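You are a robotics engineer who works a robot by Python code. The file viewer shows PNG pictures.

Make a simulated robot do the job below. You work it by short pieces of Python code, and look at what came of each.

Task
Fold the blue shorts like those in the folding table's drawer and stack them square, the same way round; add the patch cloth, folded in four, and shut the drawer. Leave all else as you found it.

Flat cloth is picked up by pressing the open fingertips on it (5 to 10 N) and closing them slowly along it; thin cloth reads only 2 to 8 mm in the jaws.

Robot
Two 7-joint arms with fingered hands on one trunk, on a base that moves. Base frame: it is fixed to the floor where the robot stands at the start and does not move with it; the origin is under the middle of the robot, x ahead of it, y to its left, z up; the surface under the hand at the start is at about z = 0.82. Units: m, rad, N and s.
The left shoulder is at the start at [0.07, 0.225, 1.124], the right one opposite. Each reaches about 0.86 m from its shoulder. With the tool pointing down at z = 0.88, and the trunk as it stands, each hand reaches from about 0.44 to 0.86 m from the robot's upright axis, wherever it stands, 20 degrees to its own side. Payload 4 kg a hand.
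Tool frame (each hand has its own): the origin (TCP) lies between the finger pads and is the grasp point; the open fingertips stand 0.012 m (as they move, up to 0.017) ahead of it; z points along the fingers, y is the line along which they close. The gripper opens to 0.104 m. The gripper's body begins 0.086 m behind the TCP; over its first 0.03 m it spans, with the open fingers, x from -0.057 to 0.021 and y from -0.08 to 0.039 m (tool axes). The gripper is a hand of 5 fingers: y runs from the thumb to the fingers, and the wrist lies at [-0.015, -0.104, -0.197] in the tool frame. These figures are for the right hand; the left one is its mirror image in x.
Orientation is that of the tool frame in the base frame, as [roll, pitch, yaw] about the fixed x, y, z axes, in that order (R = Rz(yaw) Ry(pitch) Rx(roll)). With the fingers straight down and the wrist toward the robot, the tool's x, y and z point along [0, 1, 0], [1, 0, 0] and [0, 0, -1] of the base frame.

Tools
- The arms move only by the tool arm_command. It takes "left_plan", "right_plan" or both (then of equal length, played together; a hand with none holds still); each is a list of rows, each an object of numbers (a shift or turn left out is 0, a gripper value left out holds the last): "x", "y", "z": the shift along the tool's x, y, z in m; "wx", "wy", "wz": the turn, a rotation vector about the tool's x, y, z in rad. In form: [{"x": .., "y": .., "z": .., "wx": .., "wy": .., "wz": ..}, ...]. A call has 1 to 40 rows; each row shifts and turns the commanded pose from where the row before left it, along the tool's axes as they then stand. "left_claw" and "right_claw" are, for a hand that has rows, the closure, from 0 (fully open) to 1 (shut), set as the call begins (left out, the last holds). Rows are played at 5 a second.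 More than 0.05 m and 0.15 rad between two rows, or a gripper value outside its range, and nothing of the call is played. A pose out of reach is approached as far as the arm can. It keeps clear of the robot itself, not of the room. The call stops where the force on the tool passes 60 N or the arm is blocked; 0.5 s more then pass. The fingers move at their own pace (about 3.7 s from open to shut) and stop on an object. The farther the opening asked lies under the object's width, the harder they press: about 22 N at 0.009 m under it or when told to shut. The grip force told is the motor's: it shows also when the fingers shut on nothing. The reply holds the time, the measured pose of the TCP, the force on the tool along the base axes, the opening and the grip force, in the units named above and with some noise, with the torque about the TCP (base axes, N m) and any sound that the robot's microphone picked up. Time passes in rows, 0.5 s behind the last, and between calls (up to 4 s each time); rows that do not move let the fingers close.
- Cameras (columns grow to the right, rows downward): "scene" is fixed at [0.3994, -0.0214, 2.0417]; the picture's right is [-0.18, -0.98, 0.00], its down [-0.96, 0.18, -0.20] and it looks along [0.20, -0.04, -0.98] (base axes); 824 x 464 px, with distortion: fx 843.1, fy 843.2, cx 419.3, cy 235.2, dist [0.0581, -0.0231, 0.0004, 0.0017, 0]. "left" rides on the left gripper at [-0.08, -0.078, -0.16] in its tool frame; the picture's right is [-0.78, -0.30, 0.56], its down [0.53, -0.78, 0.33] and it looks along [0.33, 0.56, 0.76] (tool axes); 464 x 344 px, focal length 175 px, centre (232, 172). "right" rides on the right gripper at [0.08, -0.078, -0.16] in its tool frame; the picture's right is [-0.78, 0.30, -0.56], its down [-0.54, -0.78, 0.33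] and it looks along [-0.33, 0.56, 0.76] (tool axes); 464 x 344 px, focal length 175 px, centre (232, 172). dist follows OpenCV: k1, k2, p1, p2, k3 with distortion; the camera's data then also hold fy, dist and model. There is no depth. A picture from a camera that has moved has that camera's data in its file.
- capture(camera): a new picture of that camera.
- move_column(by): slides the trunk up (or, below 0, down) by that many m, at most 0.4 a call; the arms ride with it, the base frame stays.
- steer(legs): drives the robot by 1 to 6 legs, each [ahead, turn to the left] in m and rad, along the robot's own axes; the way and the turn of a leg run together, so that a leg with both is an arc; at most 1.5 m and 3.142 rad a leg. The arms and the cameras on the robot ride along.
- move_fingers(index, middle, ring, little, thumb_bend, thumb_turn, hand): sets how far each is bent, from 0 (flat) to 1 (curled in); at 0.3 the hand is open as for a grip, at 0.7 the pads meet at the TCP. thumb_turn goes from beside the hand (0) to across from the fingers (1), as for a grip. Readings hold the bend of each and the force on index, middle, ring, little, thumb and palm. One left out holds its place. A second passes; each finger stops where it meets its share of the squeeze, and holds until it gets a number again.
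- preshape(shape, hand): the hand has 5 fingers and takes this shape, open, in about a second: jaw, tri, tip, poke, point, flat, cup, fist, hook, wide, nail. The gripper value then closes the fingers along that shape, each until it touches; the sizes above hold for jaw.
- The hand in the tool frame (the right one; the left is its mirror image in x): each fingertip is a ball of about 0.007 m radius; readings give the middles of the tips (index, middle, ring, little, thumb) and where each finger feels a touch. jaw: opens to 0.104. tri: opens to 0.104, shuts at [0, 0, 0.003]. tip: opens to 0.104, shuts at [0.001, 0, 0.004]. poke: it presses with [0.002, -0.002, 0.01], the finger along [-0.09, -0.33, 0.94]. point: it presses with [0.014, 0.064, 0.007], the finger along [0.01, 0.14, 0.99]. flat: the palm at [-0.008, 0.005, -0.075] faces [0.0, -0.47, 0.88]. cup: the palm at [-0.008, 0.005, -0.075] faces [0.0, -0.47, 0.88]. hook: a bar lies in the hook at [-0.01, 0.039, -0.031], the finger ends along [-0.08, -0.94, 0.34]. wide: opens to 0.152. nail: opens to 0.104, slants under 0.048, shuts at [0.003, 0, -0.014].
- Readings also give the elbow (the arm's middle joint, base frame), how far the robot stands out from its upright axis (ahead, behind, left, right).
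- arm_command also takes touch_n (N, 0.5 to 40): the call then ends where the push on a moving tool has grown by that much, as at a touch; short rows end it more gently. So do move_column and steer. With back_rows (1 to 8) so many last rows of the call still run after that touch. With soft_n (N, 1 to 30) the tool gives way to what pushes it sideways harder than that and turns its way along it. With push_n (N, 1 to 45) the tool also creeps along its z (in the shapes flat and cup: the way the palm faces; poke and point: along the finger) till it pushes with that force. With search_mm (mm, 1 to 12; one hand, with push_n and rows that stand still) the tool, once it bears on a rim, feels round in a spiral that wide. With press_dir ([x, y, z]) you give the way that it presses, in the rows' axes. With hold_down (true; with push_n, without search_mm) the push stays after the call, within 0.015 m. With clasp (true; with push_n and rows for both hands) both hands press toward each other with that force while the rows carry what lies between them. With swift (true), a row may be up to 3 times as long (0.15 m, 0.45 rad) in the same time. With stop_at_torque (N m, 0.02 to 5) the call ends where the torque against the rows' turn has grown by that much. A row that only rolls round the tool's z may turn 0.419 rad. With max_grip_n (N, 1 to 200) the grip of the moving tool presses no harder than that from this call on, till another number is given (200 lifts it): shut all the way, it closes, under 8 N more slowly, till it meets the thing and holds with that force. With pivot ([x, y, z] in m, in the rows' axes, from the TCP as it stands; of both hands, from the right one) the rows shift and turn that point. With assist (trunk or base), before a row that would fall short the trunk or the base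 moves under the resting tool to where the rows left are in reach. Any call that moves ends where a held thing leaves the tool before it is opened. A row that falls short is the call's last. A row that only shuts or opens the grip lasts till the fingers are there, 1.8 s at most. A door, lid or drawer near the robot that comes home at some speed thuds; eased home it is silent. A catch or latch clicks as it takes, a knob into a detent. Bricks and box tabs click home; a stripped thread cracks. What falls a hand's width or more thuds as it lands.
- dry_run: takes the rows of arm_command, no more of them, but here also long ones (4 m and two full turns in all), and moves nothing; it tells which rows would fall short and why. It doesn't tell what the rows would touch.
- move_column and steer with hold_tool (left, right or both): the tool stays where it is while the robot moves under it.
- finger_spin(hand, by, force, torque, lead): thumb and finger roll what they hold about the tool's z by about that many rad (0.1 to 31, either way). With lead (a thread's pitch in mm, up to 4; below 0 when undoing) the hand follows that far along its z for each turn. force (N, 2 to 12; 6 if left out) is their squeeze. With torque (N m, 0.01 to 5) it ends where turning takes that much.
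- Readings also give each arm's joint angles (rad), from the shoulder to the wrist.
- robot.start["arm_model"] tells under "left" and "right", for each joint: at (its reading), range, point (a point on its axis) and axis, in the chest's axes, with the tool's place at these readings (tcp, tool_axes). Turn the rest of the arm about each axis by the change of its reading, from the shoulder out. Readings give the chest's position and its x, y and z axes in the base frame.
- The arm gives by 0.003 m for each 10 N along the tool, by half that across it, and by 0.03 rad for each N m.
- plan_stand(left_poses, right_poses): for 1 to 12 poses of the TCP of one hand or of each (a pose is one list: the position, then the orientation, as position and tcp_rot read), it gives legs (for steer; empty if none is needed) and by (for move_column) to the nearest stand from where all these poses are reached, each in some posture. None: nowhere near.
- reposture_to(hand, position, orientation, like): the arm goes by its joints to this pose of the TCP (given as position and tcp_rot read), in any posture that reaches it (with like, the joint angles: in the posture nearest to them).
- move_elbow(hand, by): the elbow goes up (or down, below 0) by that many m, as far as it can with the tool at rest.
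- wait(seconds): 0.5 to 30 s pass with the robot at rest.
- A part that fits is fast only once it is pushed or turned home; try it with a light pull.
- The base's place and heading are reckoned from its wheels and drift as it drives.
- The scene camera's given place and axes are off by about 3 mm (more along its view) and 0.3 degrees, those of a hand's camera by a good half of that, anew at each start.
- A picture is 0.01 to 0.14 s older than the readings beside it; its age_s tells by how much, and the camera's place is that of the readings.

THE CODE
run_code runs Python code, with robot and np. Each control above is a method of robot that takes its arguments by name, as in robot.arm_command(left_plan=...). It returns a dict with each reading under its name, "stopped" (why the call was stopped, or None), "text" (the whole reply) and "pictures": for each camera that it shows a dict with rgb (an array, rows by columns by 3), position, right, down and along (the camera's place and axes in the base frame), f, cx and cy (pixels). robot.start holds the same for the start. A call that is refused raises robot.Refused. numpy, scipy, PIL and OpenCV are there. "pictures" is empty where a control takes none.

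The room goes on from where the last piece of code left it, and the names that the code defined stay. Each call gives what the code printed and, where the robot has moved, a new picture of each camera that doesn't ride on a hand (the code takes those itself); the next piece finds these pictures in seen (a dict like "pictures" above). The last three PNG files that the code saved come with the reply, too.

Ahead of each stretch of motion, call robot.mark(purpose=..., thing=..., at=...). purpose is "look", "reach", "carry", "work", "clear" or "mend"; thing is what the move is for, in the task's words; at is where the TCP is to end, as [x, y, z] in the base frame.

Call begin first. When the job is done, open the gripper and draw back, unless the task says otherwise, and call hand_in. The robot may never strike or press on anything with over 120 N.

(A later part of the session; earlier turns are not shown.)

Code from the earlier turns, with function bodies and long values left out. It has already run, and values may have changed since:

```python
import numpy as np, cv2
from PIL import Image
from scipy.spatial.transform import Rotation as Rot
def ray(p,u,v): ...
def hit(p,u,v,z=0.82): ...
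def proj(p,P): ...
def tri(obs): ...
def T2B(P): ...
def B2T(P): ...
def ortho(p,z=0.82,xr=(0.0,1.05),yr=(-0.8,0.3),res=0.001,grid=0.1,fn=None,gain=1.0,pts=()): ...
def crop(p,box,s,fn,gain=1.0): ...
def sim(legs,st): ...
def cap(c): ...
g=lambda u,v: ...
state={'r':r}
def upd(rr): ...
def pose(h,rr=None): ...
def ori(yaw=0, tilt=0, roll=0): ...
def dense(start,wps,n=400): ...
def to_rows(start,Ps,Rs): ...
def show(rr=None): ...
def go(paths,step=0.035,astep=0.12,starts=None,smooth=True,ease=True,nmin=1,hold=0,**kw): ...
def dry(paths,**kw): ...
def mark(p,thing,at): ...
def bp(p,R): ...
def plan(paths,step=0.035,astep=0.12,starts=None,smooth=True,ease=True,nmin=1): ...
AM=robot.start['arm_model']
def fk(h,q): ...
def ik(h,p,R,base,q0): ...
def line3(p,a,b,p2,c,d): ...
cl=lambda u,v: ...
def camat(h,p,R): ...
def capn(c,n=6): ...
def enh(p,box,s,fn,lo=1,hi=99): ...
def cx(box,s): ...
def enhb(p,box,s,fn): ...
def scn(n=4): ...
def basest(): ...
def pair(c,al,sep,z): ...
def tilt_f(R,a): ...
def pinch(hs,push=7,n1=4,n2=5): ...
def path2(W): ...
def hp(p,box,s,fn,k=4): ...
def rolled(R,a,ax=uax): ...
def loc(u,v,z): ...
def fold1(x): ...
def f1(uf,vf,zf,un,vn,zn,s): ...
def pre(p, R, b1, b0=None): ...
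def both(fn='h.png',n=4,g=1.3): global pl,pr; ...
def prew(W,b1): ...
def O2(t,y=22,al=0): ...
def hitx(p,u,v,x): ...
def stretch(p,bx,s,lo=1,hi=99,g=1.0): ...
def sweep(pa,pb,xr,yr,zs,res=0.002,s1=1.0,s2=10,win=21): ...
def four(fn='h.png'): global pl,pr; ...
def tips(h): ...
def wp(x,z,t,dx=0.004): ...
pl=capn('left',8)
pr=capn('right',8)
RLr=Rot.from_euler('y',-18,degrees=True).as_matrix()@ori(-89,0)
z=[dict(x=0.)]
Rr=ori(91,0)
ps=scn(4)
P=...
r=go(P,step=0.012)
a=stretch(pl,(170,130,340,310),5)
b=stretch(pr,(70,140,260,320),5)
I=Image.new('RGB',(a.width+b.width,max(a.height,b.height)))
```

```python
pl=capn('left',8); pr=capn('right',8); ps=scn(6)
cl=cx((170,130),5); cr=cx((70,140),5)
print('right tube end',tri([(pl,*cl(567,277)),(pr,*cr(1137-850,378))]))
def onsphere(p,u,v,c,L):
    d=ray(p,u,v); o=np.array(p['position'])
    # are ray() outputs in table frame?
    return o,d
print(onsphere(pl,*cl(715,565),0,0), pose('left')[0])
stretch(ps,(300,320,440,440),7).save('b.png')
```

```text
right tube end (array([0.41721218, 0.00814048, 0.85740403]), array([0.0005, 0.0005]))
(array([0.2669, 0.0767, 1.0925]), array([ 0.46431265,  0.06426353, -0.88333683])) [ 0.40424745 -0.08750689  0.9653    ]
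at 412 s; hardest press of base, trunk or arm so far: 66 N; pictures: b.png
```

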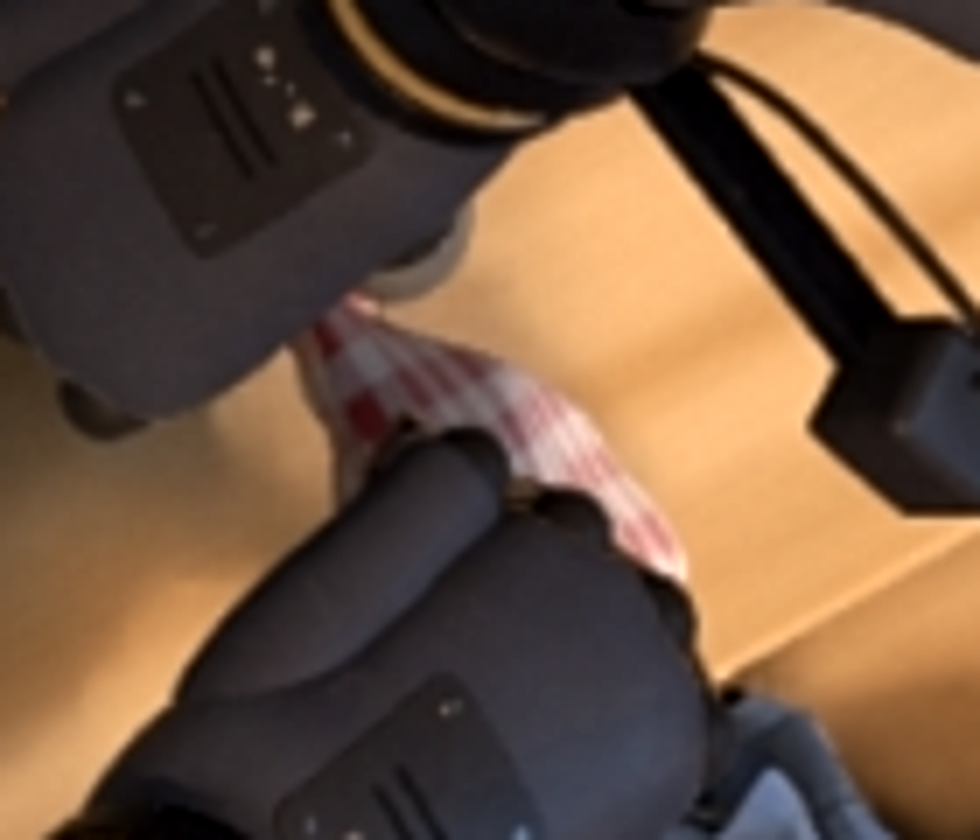

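```python
def Rx(a): return Rot.from_euler('x',a,degrees=True).as_matrix()
b0=basest(); print(b0)
RR0=ori(91,0)
def lay(y,z_,phi,x=0.175):
    return {'left':(np.array([x,y,z_]),Rx(phi)@RLr),'right':(np.array([x+0.074,y,z_]),Rx(phi)@RR0)}
for back in (0.16,0.2,0.24):
  for cz in (1.238,1.18):
    st=sim([[-back,0]],[b0[0],b0[1],np.radians(b0[2])]); base=(st[0],st[1],b0[2],cz)
    print('back',back,'chest',cz,np.round(base,3))
    for h in ('left','right'):
        q=np.array(state['r'][h+'_joint angles'])
        for (y,z_,phi) in [(0.0,0.92,15),(0.0,0.86,25),(-0.05,0.83,30),(-0.09,0.775,30),(-0.14,0.775,30)]:
            p,R=lay(y,z_,phi)[h]
            q,ep,er,pts=ik(h,p,R,base,q)
            if (y,z_) in [(0.0,0.86),(-0.14,0.775)]: print('  ',h,y,z_,'err',round(ep,4),round(er,3),'q',q.round(2),'elb',pts[3].round(2),'wr',pts[5].round(2))
print(AM['left']['range'],AM['right']['range'])
print({k:v for k,v in state['r'].items() if 'out' in k})
```

```text
(np.float64(-0.12587703276997195), np.float64(-0.16347089227451903), np.float64(5.190452718416078), 1.2385)
back 0.16 chest 1.238 [-0.285 -0.178  5.19   1.238]
   left 0.0 0.86 err 0.0 0.0 q [ 1.09  0.74 -1.49  1.93  1.01 -1.14 -0.58] elb [-0.03  0.28  1.12] wr [0.13 0.01 1.08]
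   left -0.14 0.775 err 0.0 0.0 q [ 0.98  0.26 -1.6   1.58  0.77 -1.2  -0.38] elb [0.03 0.14 1.06] wr [ 0.13 -0.15  0.99]
   right 0.0 0.86 err 0.0 0.0 q [ 0.83  0.15 -1.05  1.11  1.69 -0.81 -1.13] elb [ 0.06 -0.41  1.02] wr [ 0.27 -0.18  0.99]
   right -0.14 0.775 err 0.0 0.0 q [ 0.61  0.33 -0.84  1.01  1.93 -0.99 -1.63] elb [ 0.01 -0.47  0.99] wr [ 0.27 -0.33  0.89]
back 0.16 chest 1.18 [-0.285 -0.178  5.19   1.18 ]
   left 0.0 0.86 err 0.0 0.0 q [ 1.19  0.76 -1.45  2.    1.12 -1.24 -0.56] elb [-0.02  0.29  1.09] wr [0.13 0.01 1.08]
   left -0.14 0.775 err 0.0 0.0 q [ 1.08  0.28 -1.58  1.7   0.86 -1.29 -0.34] elb [0.04 0.15 1.03] wr [ 0.13 -0.15  0.99]
   right 0.0 0.86 err 0.0 0.0 q [ 0.91  0.2  -1.07  1.25  1.65 -0.83 -0.95] elb [ 0.07 -0.42  0.99] wr [ 0.27 -0.18  0.99]
   right -0.14 0.775 err 0.0 0.0 q [ 0.65  0.42 -0.86  1.22  1.9  -0.96 -1.43] elb [ 0.01 -0.5   0.94] wr [ 0.27 -0.33  0.89]
back 0.2 chest 1.238 [-0.325 -0.182  5.19   1.238]
   left 0.0 0.86 err 0.0 0.0 q [ 1.12  0.69 -1.49  1.78  1.08 -1.11 -0.68] elb [-0.05  0.26  1.12] wr [0.13 0.01 1.08]
   left -0.14 0.775 err 0.0 0.0 q [ 1.02  0.22 -1.59  1.43  0.85 -1.14 -0.49] elb [-0.    0.13  1.07] wr [ 0.13 -0.15  0.99]
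   right 0.0 0.86 err 0.0 0.0 q [ 0.9   0.05 -0.99  0.85  1.76 -0.89 -1.29] elb [ 0.03 -0.37  1.04] wr [ 0.27 -0.18  0.99]
   right -0.14 0.775 err 0.0 0.0 q [ 0.73  0.22 -0.81  0.73  1.95 -1.08 -1.74] elb [-0.   -0.44  1.01] wr [ 0.27 -0.33  0.89]
back 0.2 chest 1.18 [-0.325 -0.182  5.19   1.18 ]
   left 0.0 0.86 err 0.0 0.0 q [ 1.22  0.71 -1.45  1.85  1.17 -1.21 -0.66] elb [-0.05  0.27  1.09] wr [0.13 0.01 1.08]
   left -0.14 0.775 err 0.0 0.0 q [ 1.12  0.25 -1.57  1.56  0.92 -1.23 -0.45] elb [0.01 0.14 1.04] wr [ 0.13 -0.15  0.99]
   right 0.0 0.86 err 0.0 0.0 q [ 0.96  0.11 -1.02  1.02  1.72 -0.9  -1.1 ] elb [ 0.04 -0.39  1.  ] wr [ 0.27 -0.18  0.99]
   right -0.14 0.775 err 0.0 0.0 q [ 0.74  0.33 -0.84  1.    1.92 -1.04 -1.52] elb [-0.   -0.47  0.95] wr [ 0.27 -0.33  0.89]
back 0.24 chest 1.238 [-0.365 -0.185  5.19   1.238]
   left 0.0 0.86 err 0.0 0.0 q [ 1.15  0.62 -1.48  1.62  1.15 -1.09 -0.79] elb [-0.08  0.24  1.13] wr [0.13 0.01 1.08]
   left -0.14 0.775 err 0.0 0.0 q [ 1.06  0.17 -1.59  1.26  0.93 -1.08 -0.6 ] elb [-0.03  0.11  1.08] wr [ 0.13 -0.15  0.99]
   right 0.0 0.86 err 0.0 0.001 q [ 1.03 -0.12 -0.91  0.42  1.85 -0.99 -1.54] elb [ 0.   -0.32  1.08] wr [ 0.27 -0.18  0.99]
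   right -0.14 0.775 err 0.0008 0.016 q [ 0.96  0.   -0.76  0.13  1.99 -1.22 -2.01] elb [ 0.   -0.36  1.06] wr [ 0.26 -0.33  0.9 ]
back 0.24 chest 1.18 [-0.365 -0.185  5.19   1.18 ]
   left 0.0 0.86 err 0.0 0.0 q [ 1.24  0.65 -1.44  1.69  1.23 -1.19 -0.77] elb [-0.07  0.25  1.09] wr [0.13 0.01 1.08]
   left -0.14 0.775 err 0.0 0.0 q [ 1.15  0.21 -1.56  1.39  0.99 -1.18 -0.56] elb [-0.02  0.12  1.05] wr [ 0.13 -0.15  0.99]
   right 0.0 0.86 err 0.0 0.0 q [ 1.05 -0.01 -0.96  0.71  1.8  -0.98 -1.29] elb [ 0.01 -0.36  1.03] wr [ 0.27 -0.18  0.99]
   right -0.14 0.775 err 0.0 0.0 q [ 0.86  0.2  -0.81  0.68  1.95 -1.13 -1.65] elb [-0.01 -0.43  0.98] wr [ 0.27 -0.33  0.89]
[[-1.15192, 2.96706], [-0.40143, 2.56563], [-2.56563, 2.56563], [0.03491, 2.51327], [-2.86234, 2.86234], [-2.00713, 2.00713], [-3.00197, 3.00197]] [[-1.15192, 2.96706], [-0.40143, 2.56563], [-2.56563, 2.56563], [0.03491, 2.51327], [-2.86234, 2.86234], [-2.00713, 2.00713], [-3.00197, 3.00197]]
{"left joints allow a turn about the tool's z of": [2.793, -2.443], "right joints allow a turn about the tool's z of": [1.745, -0.698], 'stands out': [0.67, 0.27, 0.47, 0.37]}
at 412 s; hardest press of base, trunk or arm so far: 66 N; pictures: none, as the robot has not moved
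```

```python
mark('carry','patch cloth',[0.279,-0.106,0.965])
r=upd(robot.steer(legs=[[-0.2,0.0]])); show(r)
both('h.png',8)
ortho(pr,0.76,(0.0,0.42),(-0.3,0.15),0.0006,0.05,'o2.png',1.5)
ortho(pl,0.76,(0.0,0.42),(-0.3,0.15),0.0006,0.05,'o3.png',1.5)
```

```text
t 414.2 stopped: None
left [ 0.2006 -0.1066  0.9647] y [ 0.02 -1.    0.01] z [ 0.31  0.   -0.95] F [-1.9  0.4 -2.9] w 0.012 grip 7.7 ff [0.0, 0.0, 0.1, 0.0, 0.0, 0.1] q [ 1.17  0.61 -1.3   1.75  1.39 -0.96 -0.7 ] elb [-0.03  0.25  1.13]
right [ 0.2744 -0.1066  0.9645] y [-0.02  1.   -0.  ] z [-0. -0. -1.] F [0.2 0.3 0.4] w 0.0 grip 7.5 ff [0.0, 0.0, 0.0, 0.0, 0.0, 0.0] q [ 1.24  0.25 -1.19  1.1   1.6  -1.2  -0.79] elb [ 0.07 -0.43  1.14]
base [-0.329 -0.181] 4.8 chest z 1.2385
hardest press of base, trunk or arm so far : 66 N
stops so far : 1
at 415 s; hardest press of base, trunk or arm so far: 66 N; pictures: scene, h.png, o2.png, o3.png
```

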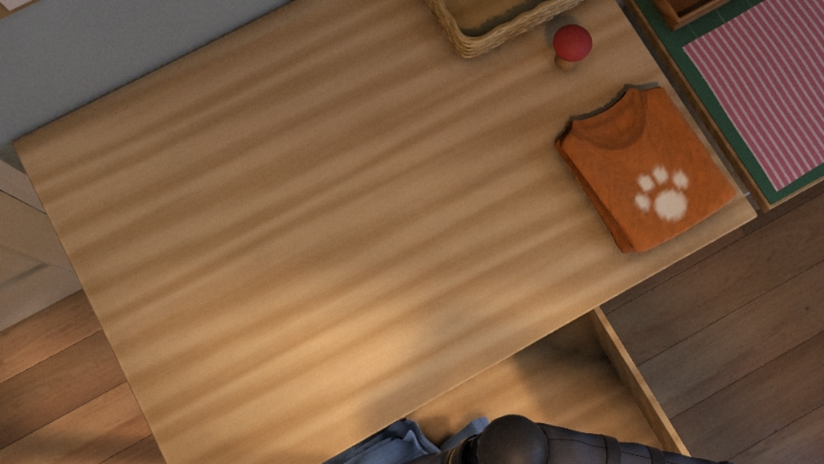

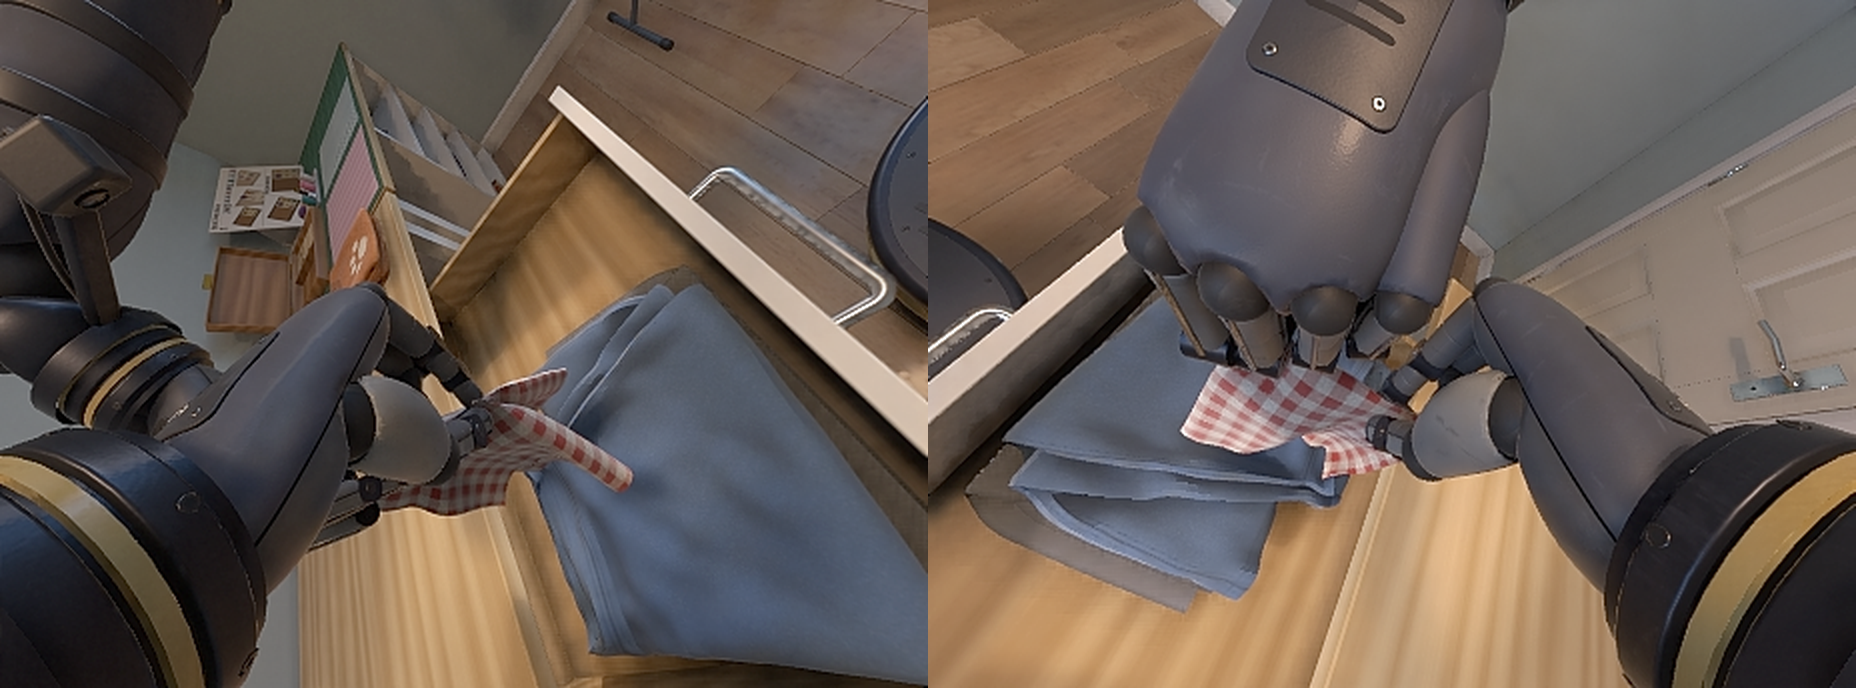

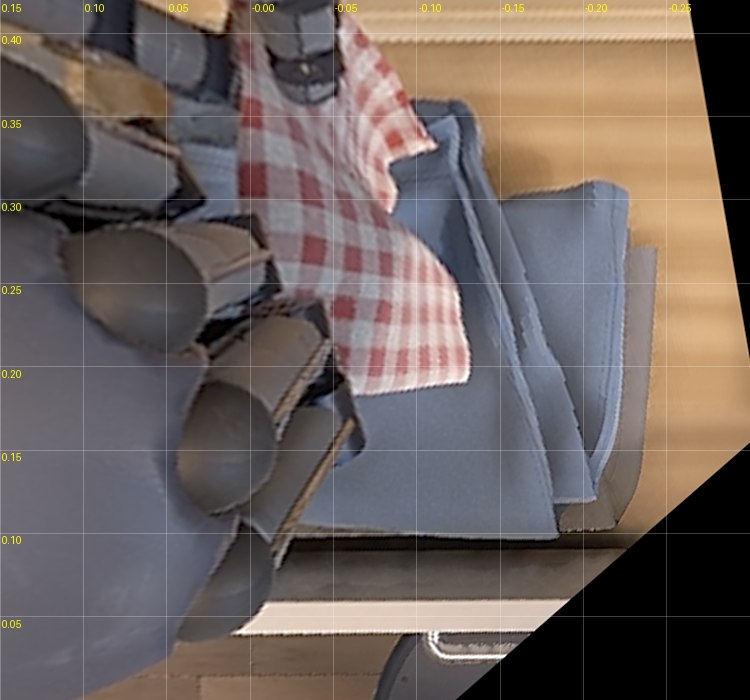

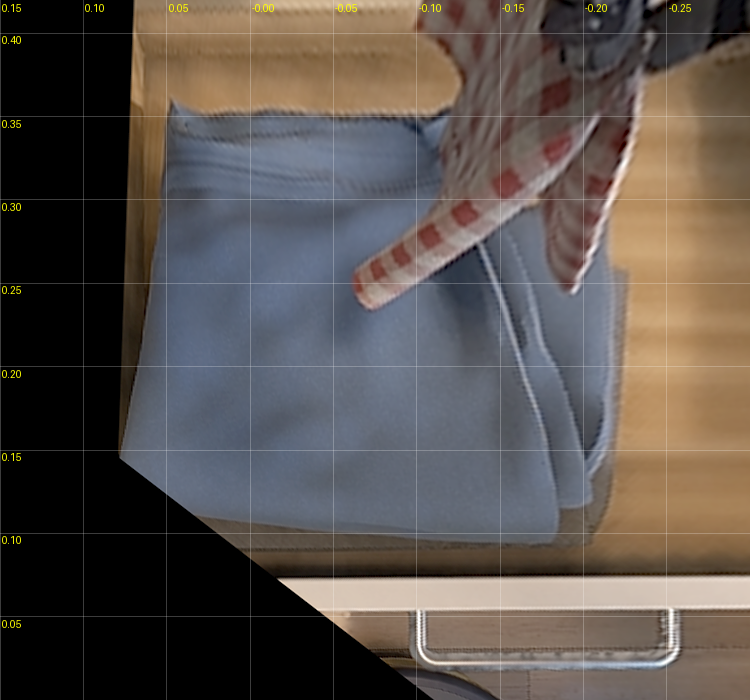

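```python
RLr=Rot.from_euler('y',-18,degrees=True).as_matrix()@ori(-90,0); RR0=ori(90,0)
def lay(y,z_,phi,x=0.166):
    return {'left':(np.array([x,y,z_]),Rx(phi)@RLr),'right':(np.array([x+0.074,y,z_]),Rx(phi)@RR0)}
def layp(L):
    W=[lay(*a) for a in L]; return {h:[w[h] for w in W] for h in ('left','right')}
P=layp([(-0.012,0.958,22)])
dry(P,step=0.016,astep=0.07)
mark('carry','patch cloth',[0.24,-0.012,0.888])
r=go(P,step=0.016,astep=0.07)
r=upd(robot.move_column(by=-0.07)); show(r)
both('h.png',8)
```

```text
rows 8
every row is in reach
left fingertips at the last pose, as now bent (base frame): [[0.162, 0.034, 0.953], [0.157, 0.02, 1.013], [0.171, 0.021, 1.025], [0.181, 0.022, 1.033], [0.158, 0.048, 0.96]]
right fingertips at the last pose, as now bent (base frame): [[0.227, 0.069, 0.956], [0.246, 0.044, 1.013], [0.263, 0.046, 1.018], [0.275, 0.047, 1.022], [0.234, 0.056, 0.952]]
t 416.7 stopped: None
left [ 0.1651 -0.0119  0.9585] y [ 0.   -0.93 -0.37] z [ 0.31  0.36 -0.88] F [-0.7 -2.7 -2.3] w 0.012 grip 7.7 ff [0.0, 0.0, 0.0, 0.1, 0.1, 0.0] q [ 1.28  0.72 -1.4   1.9   1.26 -1.25 -0.64] elb [-0.05  0.28  1.17]
right [ 0.2396 -0.012   0.9583] y [-0.    0.93  0.37] z [ 0.    0.37 -0.93] F [ 0.7 -2.8 -0.7] w 0.0 grip 8.1 ff [0.0, 0.1, 0.0, 0.1, 0.0, 0.0] q [ 1.03  0.18 -1.05  1.18  1.66 -0.93 -0.9 ] elb [ 0.05 -0.41  1.08]
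base [-0.329 -0.181] 4.8 chest z 1.2385
left joints allow a turn about the tool's z of : [2.967, -2.793]
right joints allow a turn about the tool's z of : [1.571, -0.873]
hardest press of base, trunk or arm so far : 66 N
stops so far : 1
t 418.1 stopped: None
left [ 0.1652 -0.0124  0.8894] y [ 0.   -0.93 -0.37] z [ 0.31  0.36 -0.88] F [-1.6 -0.1 -1.7] w 0.012 grip 8.0 ff [0.1, 0.0, 0.0, 0.0, 0.0, 0.0] q [ 1.29  0.72 -1.42  1.9   1.27 -1.24 -0.63] elb [-0.04  0.28  1.1 ]
right [ 0.2395 -0.012   0.8898] y [-0.    0.93  0.37] z [ 0.    0.37 -0.93] F [ 1.3 -0.2 -1.1] w 0.0 grip 7.9 ff [0.0, 0.1, 0.0, 0.1, 0.0, 0.0] q [ 1.04  0.19 -1.07  1.18  1.67 -0.92 -0.89] elb [ 0.05 -0.42  1.01]
base [-0.329 -0.181] 4.8 chest z 1.1681
hardest press of base, trunk or arm so far : 66 N
stops so far : 1
at 419 s; hardest press of base, trunk or arm so far: 66 N; pictures: scene, h.png
```

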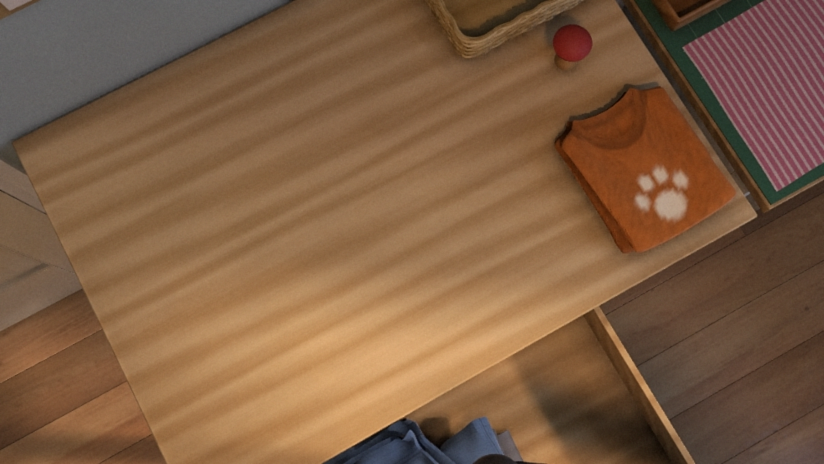

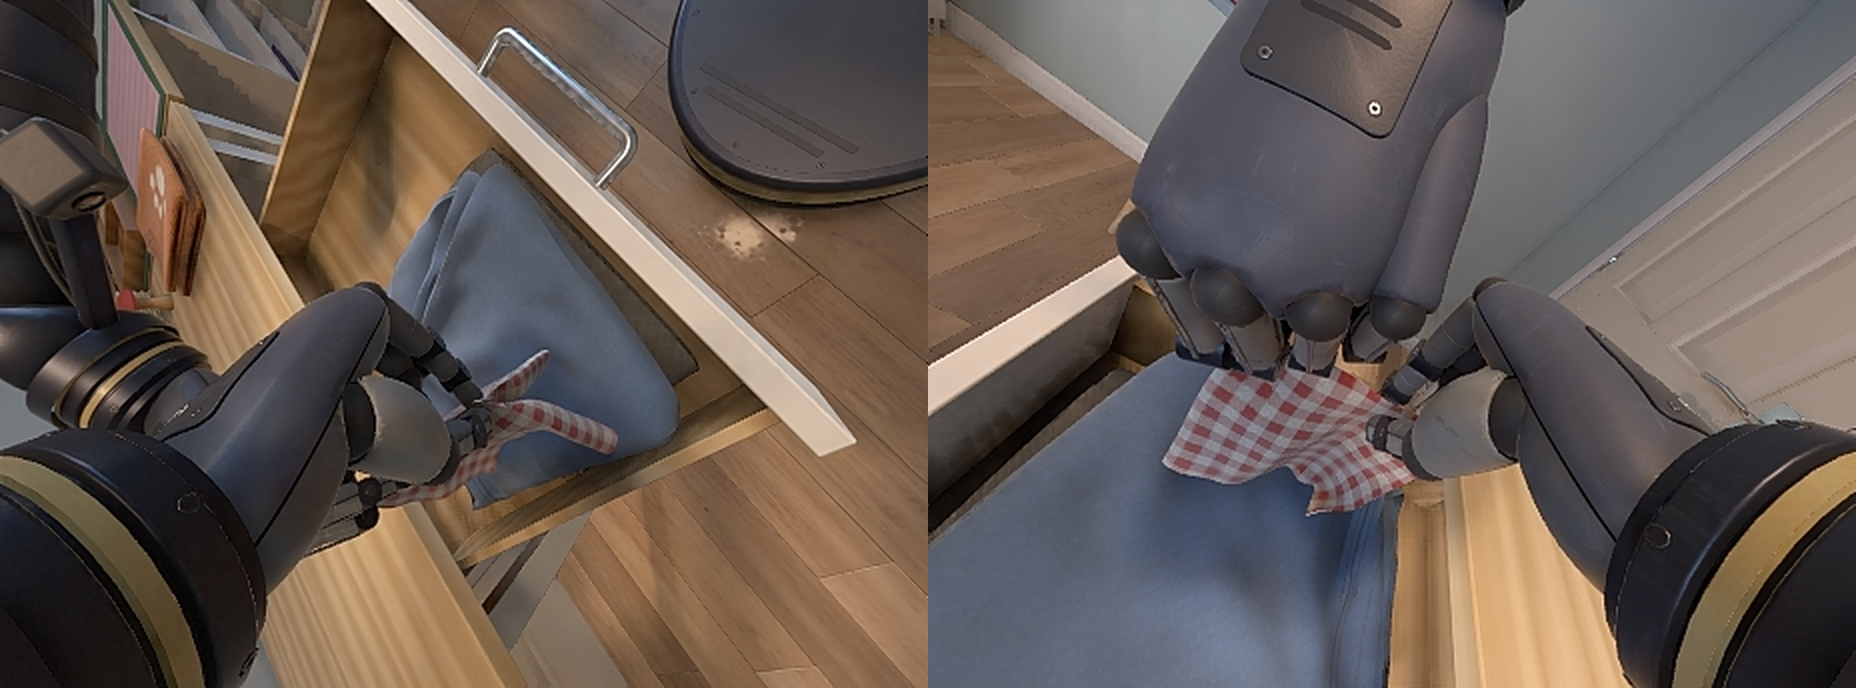

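```python
a=stretch(pl,(170,130,340,310),5); b=stretch(pr,(90,150,270,300),5)
I=Image.new('RGB',(a.width+b.width,max(a.height,b.height))); I.paste(a,(0,0)); I.paste(b,(a.width,0)); I.save('a.png')
X,e=tri([(pl,548/2,350/2),(pr,(1163-928)/2,463/2)]); print('right tube end',B2T(X),e)
def along(p,u,v,zs):
    return np.array([B2T(hit(p,u,v,z_)) for z_ in zs]).round(3)
print('left tube',along(pl,615/2,441/2,[0.82,0.81,0.80,0.79]))
print('far right corner',along(pr,(1309-928)/2,514/2,[0.82,0.81,0.80,0.79,0.78]))
zs=np.arange(0.73,0.79,0.002)
Z,S=sweep(pl,pr,(0.1,0.3),(-0.16,0.04),zs,res=0.002)
print(np.round(Z[5::10,5::10],3)); print(np.round(S[5::10,5::10],2))
```

```text
right tube end [ 0.16124512 -0.02682496  0.77187858] [0.0002 0.0002]
left tube [[0.143 0.05  0.82 ]
 [0.147 0.051 0.81 ]
 [0.152 0.053 0.8  ]
 [0.157 0.055 0.79 ]]
far right corner [[ 0.242 -0.045  0.82 ]
 [ 0.246 -0.04   0.81 ]
 [ 0.25  -0.035  0.8  ]
 [ 0.255 -0.029  0.79 ]
 [ 0.259 -0.024  0.78 ]]
[[0.79  0.754 0.748 0.736 0.736 0.776 0.756 0.746 0.748 0.762]
 [0.774 0.766 0.758 0.748 0.73  0.772 0.746 0.748 0.756 0.79 ]
 [0.772 0.774 0.776 0.738 0.74  0.73  0.736 0.75  0.76  0.734]
 [0.79  0.778 0.78  0.766 0.746 0.742 0.74  0.766 0.762 0.744]
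 [0.766 0.782 0.77  0.742 0.75  0.75  0.73  0.766 0.762 0.752]
 [0.764 0.782 0.73  0.738 0.73  0.752 0.732 0.764 0.768 0.76 ]
 [0.79  0.786 0.73  0.736 0.73  0.76  0.76  0.774 0.782 0.782]
 [0.77  0.784 0.79  0.75  0.752 0.766 0.78  0.784 0.786 0.778]
 [0.758 0.768 0.764 0.762 0.758 0.752 0.73  0.762 0.786 0.782]
 [0.754 0.756 0.758 0.764 0.764 0.772 0.778 0.73  0.73  0.73 ]]
[[ 0.48  0.71  0.73  0.62  0.02  0.31  0.2   0.62  0.84  0.39]
 [ 0.47  0.24  0.36  0.16 -0.35 -0.1   0.35  0.52  0.5   0.28]
 [ 0.2   0.41  0.29 -0.02 -0.07  0.77  0.74  0.43  0.25  0.36]
 [ 0.41  0.48  0.48  0.17 -0.    0.92  0.81  0.7   0.39  0.72]
 [ 0.26  0.32  0.24  0.27  0.05  0.95  0.78  0.83  0.7   0.57]
 [ 0.25  0.13  0.29  0.44  0.14  0.91  0.74  0.64  0.42  0.24]
 [ 0.09 -0.06  0.39  0.55  0.52  0.83  0.64  0.4   0.48  0.34]
 [ 0.02  0.08  0.25  0.38  0.87  0.52  0.52  0.64  0.64  0.59]
 [ 0.59  0.73  0.71  0.78  0.82  0.56  0.57  0.34  0.37  0.3 ]
 [ 0.9   0.92  0.9   0.94  0.88  0.48  0.68  0.61  0.39  0.16]]
at 419 s; hardest press of base, trunk or arm so far: 66 N; pictures: a.png
```

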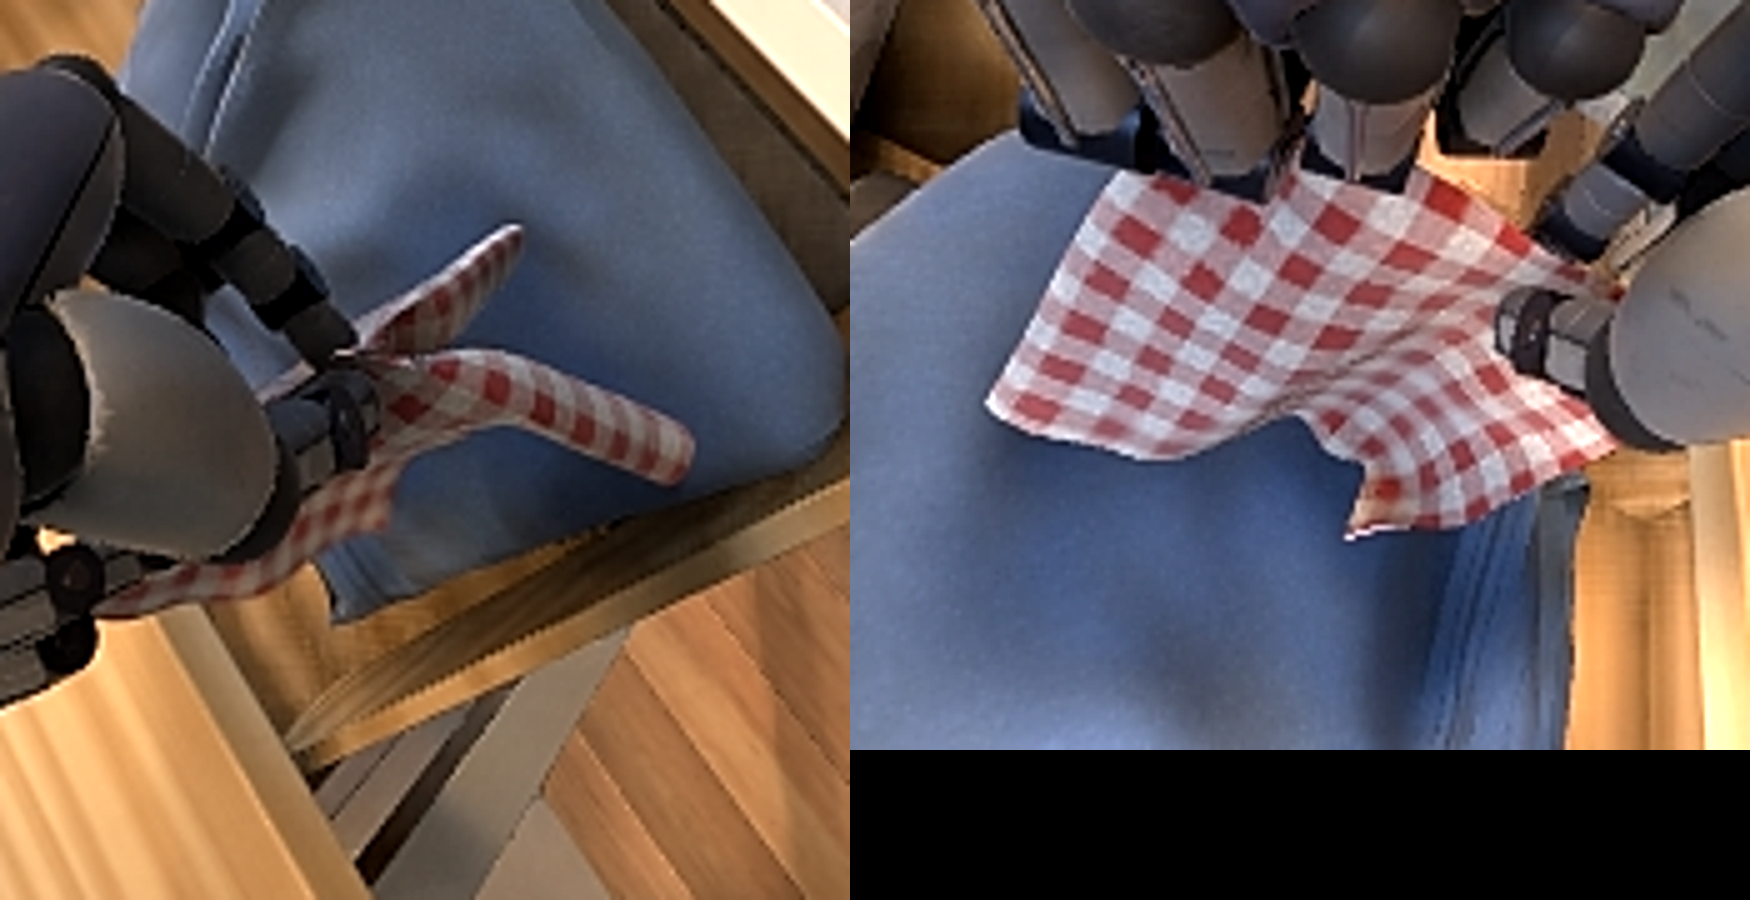

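```python
def lay2(yn,zn,yf,zf,phi,xn=0.166,xf=0.240):
    return {'left':(np.array([xn,yn,zn]),Rx(phi)@RLr),'right':(np.array([xf,yf,zf]),Rx(phi)@RR0)}
def layp2(L):
    W=[lay2(*a) for a in L]; return {h:[w[h] for w in W] for h in ('left','right')}
P=layp2([(0.012,0.886,0.016,0.864,26,0.167,0.2405)])
dry(P,step=0.008,astep=0.05)
mark('carry','patch cloth',[0.24,-0.11,0.765])
r=go(P,step=0.008,astep=0.05)
both('h.png',8)
a=stretch(pl,(170,130,340,310),5); b=stretch(pr,(90,150,270,300),5)
I=Image.new('RGB',(a.width+b.width,max(a.height,b.height))); I.paste(a,(0,0)); I.paste(b,(a.width,0)); I.save('a.png')
```

```text
rows 6
every row is in reach
left fingertips at the last pose, as now bent (base frame): [[0.155, 0.058, 0.879], [0.152, 0.04, 0.938], [0.166, 0.04, 0.95], [0.177, 0.041, 0.958], [0.152, 0.071, 0.887]]
right fingertips at the last pose, as now bent (base frame): [[0.219, 0.096, 0.861], [0.239, 0.068, 0.915], [0.257, 0.068, 0.92], [0.269, 0.07, 0.924], [0.226, 0.084, 0.855]]
t 420.3 stopped: None
left [0.1666 0.0123 0.885 ] y [ 0.   -0.9  -0.44] z [ 0.31  0.42 -0.85] F [-0.3  0.2 -1.5] w 0.012 grip 7.8 ff [0.1, 0.0, 0.1, 0.1, 0.0, 0.1] q [ 1.3   0.74 -1.44  1.9   1.25 -1.28 -0.66] elb [-0.05  0.28  1.1 ]
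right [0.2405 0.0162 0.8625] y [0.   0.9  0.44] z [-0.    0.44 -0.9 ] F [-1.7  0.3 -0.3] w 0.0 grip 7.7 ff [0.0, 0.1, 0.0, 0.0, 0.0, 0.0] q [ 0.97  0.1  -1.03  1.05  1.71 -0.87 -1.04] elb [ 0.04 -0.39  0.99]
base [-0.329 -0.181] 4.8 chest z 1.1681
left joints allow a turn about the tool's z of : [2.967, -2.967]
right joints allow a turn about the tool's z of : [0.349, -0.698]
hardest press of base, trunk or arm so far : 66 N
stops so far : 1
at 421 s; hardest press of base, trunk or arm so far: 66 N; pictures: scene, h.png, a.png
```

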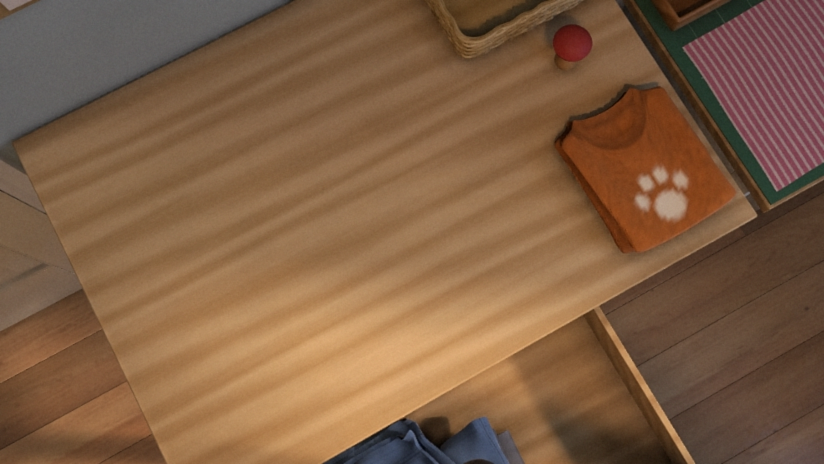

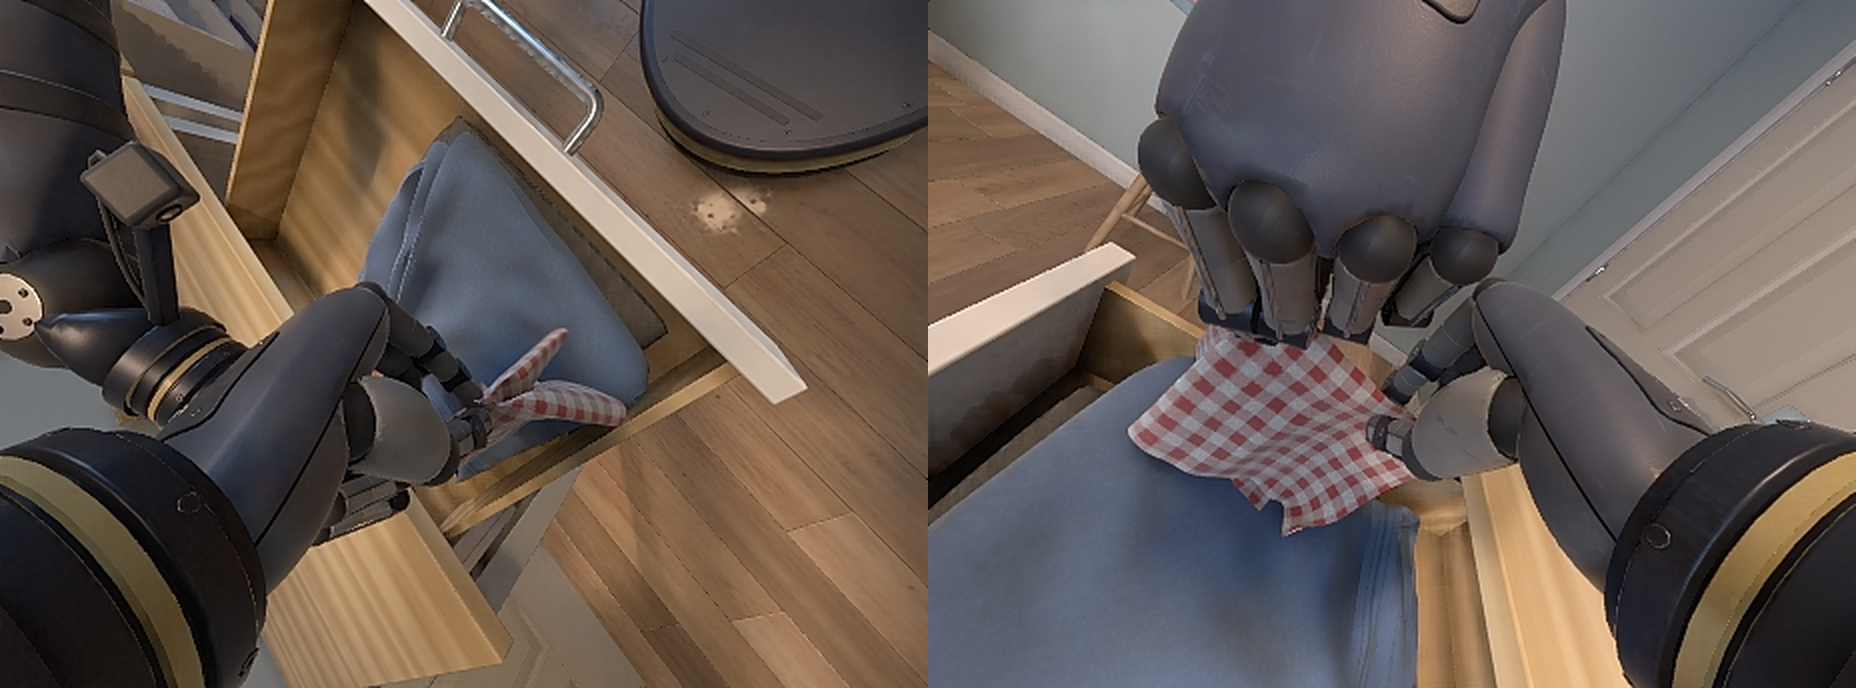

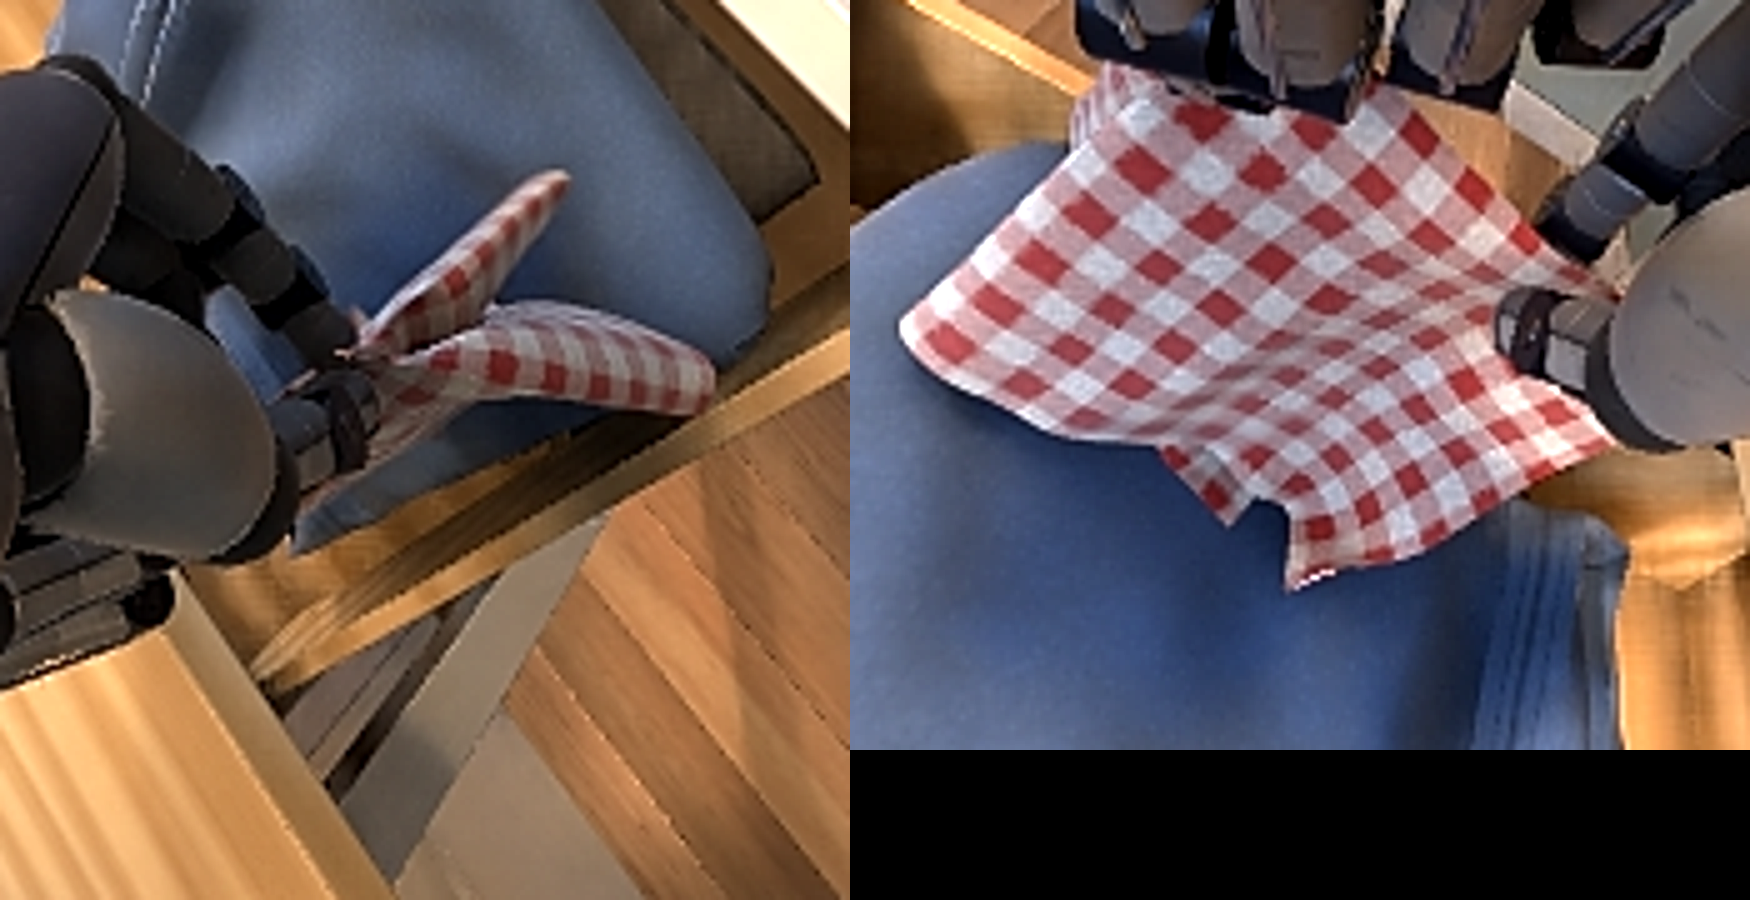

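```python
X,e=tri([(pl,*cx((170,130),5)(560,173)),(pr,*cx((90,150),5)(902-850,325))]); print('right tube end',B2T(X),e)
P=layp2([(0.005,0.875,0.008,0.850,27,0.167,0.2405),(-0.02,0.868,-0.017,0.841,28,0.167,0.2405),(-0.05,0.853,-0.044,0.826,29,0.167,0.2405),(-0.078,0.832,-0.069,0.808,30,0.167,0.2405)])
dry(P,step=0.011,astep=0.05)
r=go(P,step=0.011,astep=0.05)
both('h.png',8)
a=stretch(pl,(170,130,340,310),5); b=stretch(pr,(90,130,270,300),5)
I=Image.new('RGB',(a.width+b.width,max(a.height,b.height))); I.paste(a,(0,0)); I.paste(b,(a.width,0)); I.save('a.png')
```

```text
right tube end [0.13807162 0.00142372 0.77658543] [0.0004 0.0004]
rows 12
every row is in reach
left fingertips at the last pose, as now bent (base frame): [[0.184, -0.027, 0.825], [0.182, -0.049, 0.884], [0.196, -0.05, 0.895], [0.207, -0.049, 0.902], [0.18, -0.014, 0.835]]
right fingertips at the last pose, as now bent (base frame): [[0.246, 0.015, 0.807], [0.267, -0.016, 0.859], [0.285, -0.016, 0.864], [0.297, -0.015, 0.867], [0.253, 0.003, 0.8]]
t 424.3 stopped: None
left [ 0.1669 -0.0773  0.8315] y [ 0.   -0.87 -0.5 ] z [ 0.31  0.47 -0.82] F [-0.4  2.2 -1.5] w 0.012 grip 8.0 ff [0.0, 0.0, 0.1, 0.0, 0.0, 0.1] q [ 1.23  0.44 -1.52  1.76  1.06 -1.31 -0.49] elb [-0.    0.2   1.07]
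right [ 0.2401 -0.0693  0.8079] y [0.   0.87 0.5 ] z [ 0.01  0.5  -0.87] F [ 0.9 -0.9  0.5] w 0.0 grip 7.4 ff [0.0, 0.0, 0.0, 0.0, 0.0, 0.0] q [ 0.81  0.26 -0.92  1.1   1.85 -0.92 -1.31] elb [ 0.01 -0.45  0.95]
base [-0.329 -0.181] 4.8 chest z 1.1691
left joints allow a turn about the tool's z of : [2.094, -2.618]
right joints allow a turn about the tool's z of : [0.524, -0.873]
hardest press of base, trunk or arm so far : 66 N
stops so far : 1
at 425 s; hardest press of base, trunk or arm so far: 66 N; pictures: scene, h.png, a.png
```

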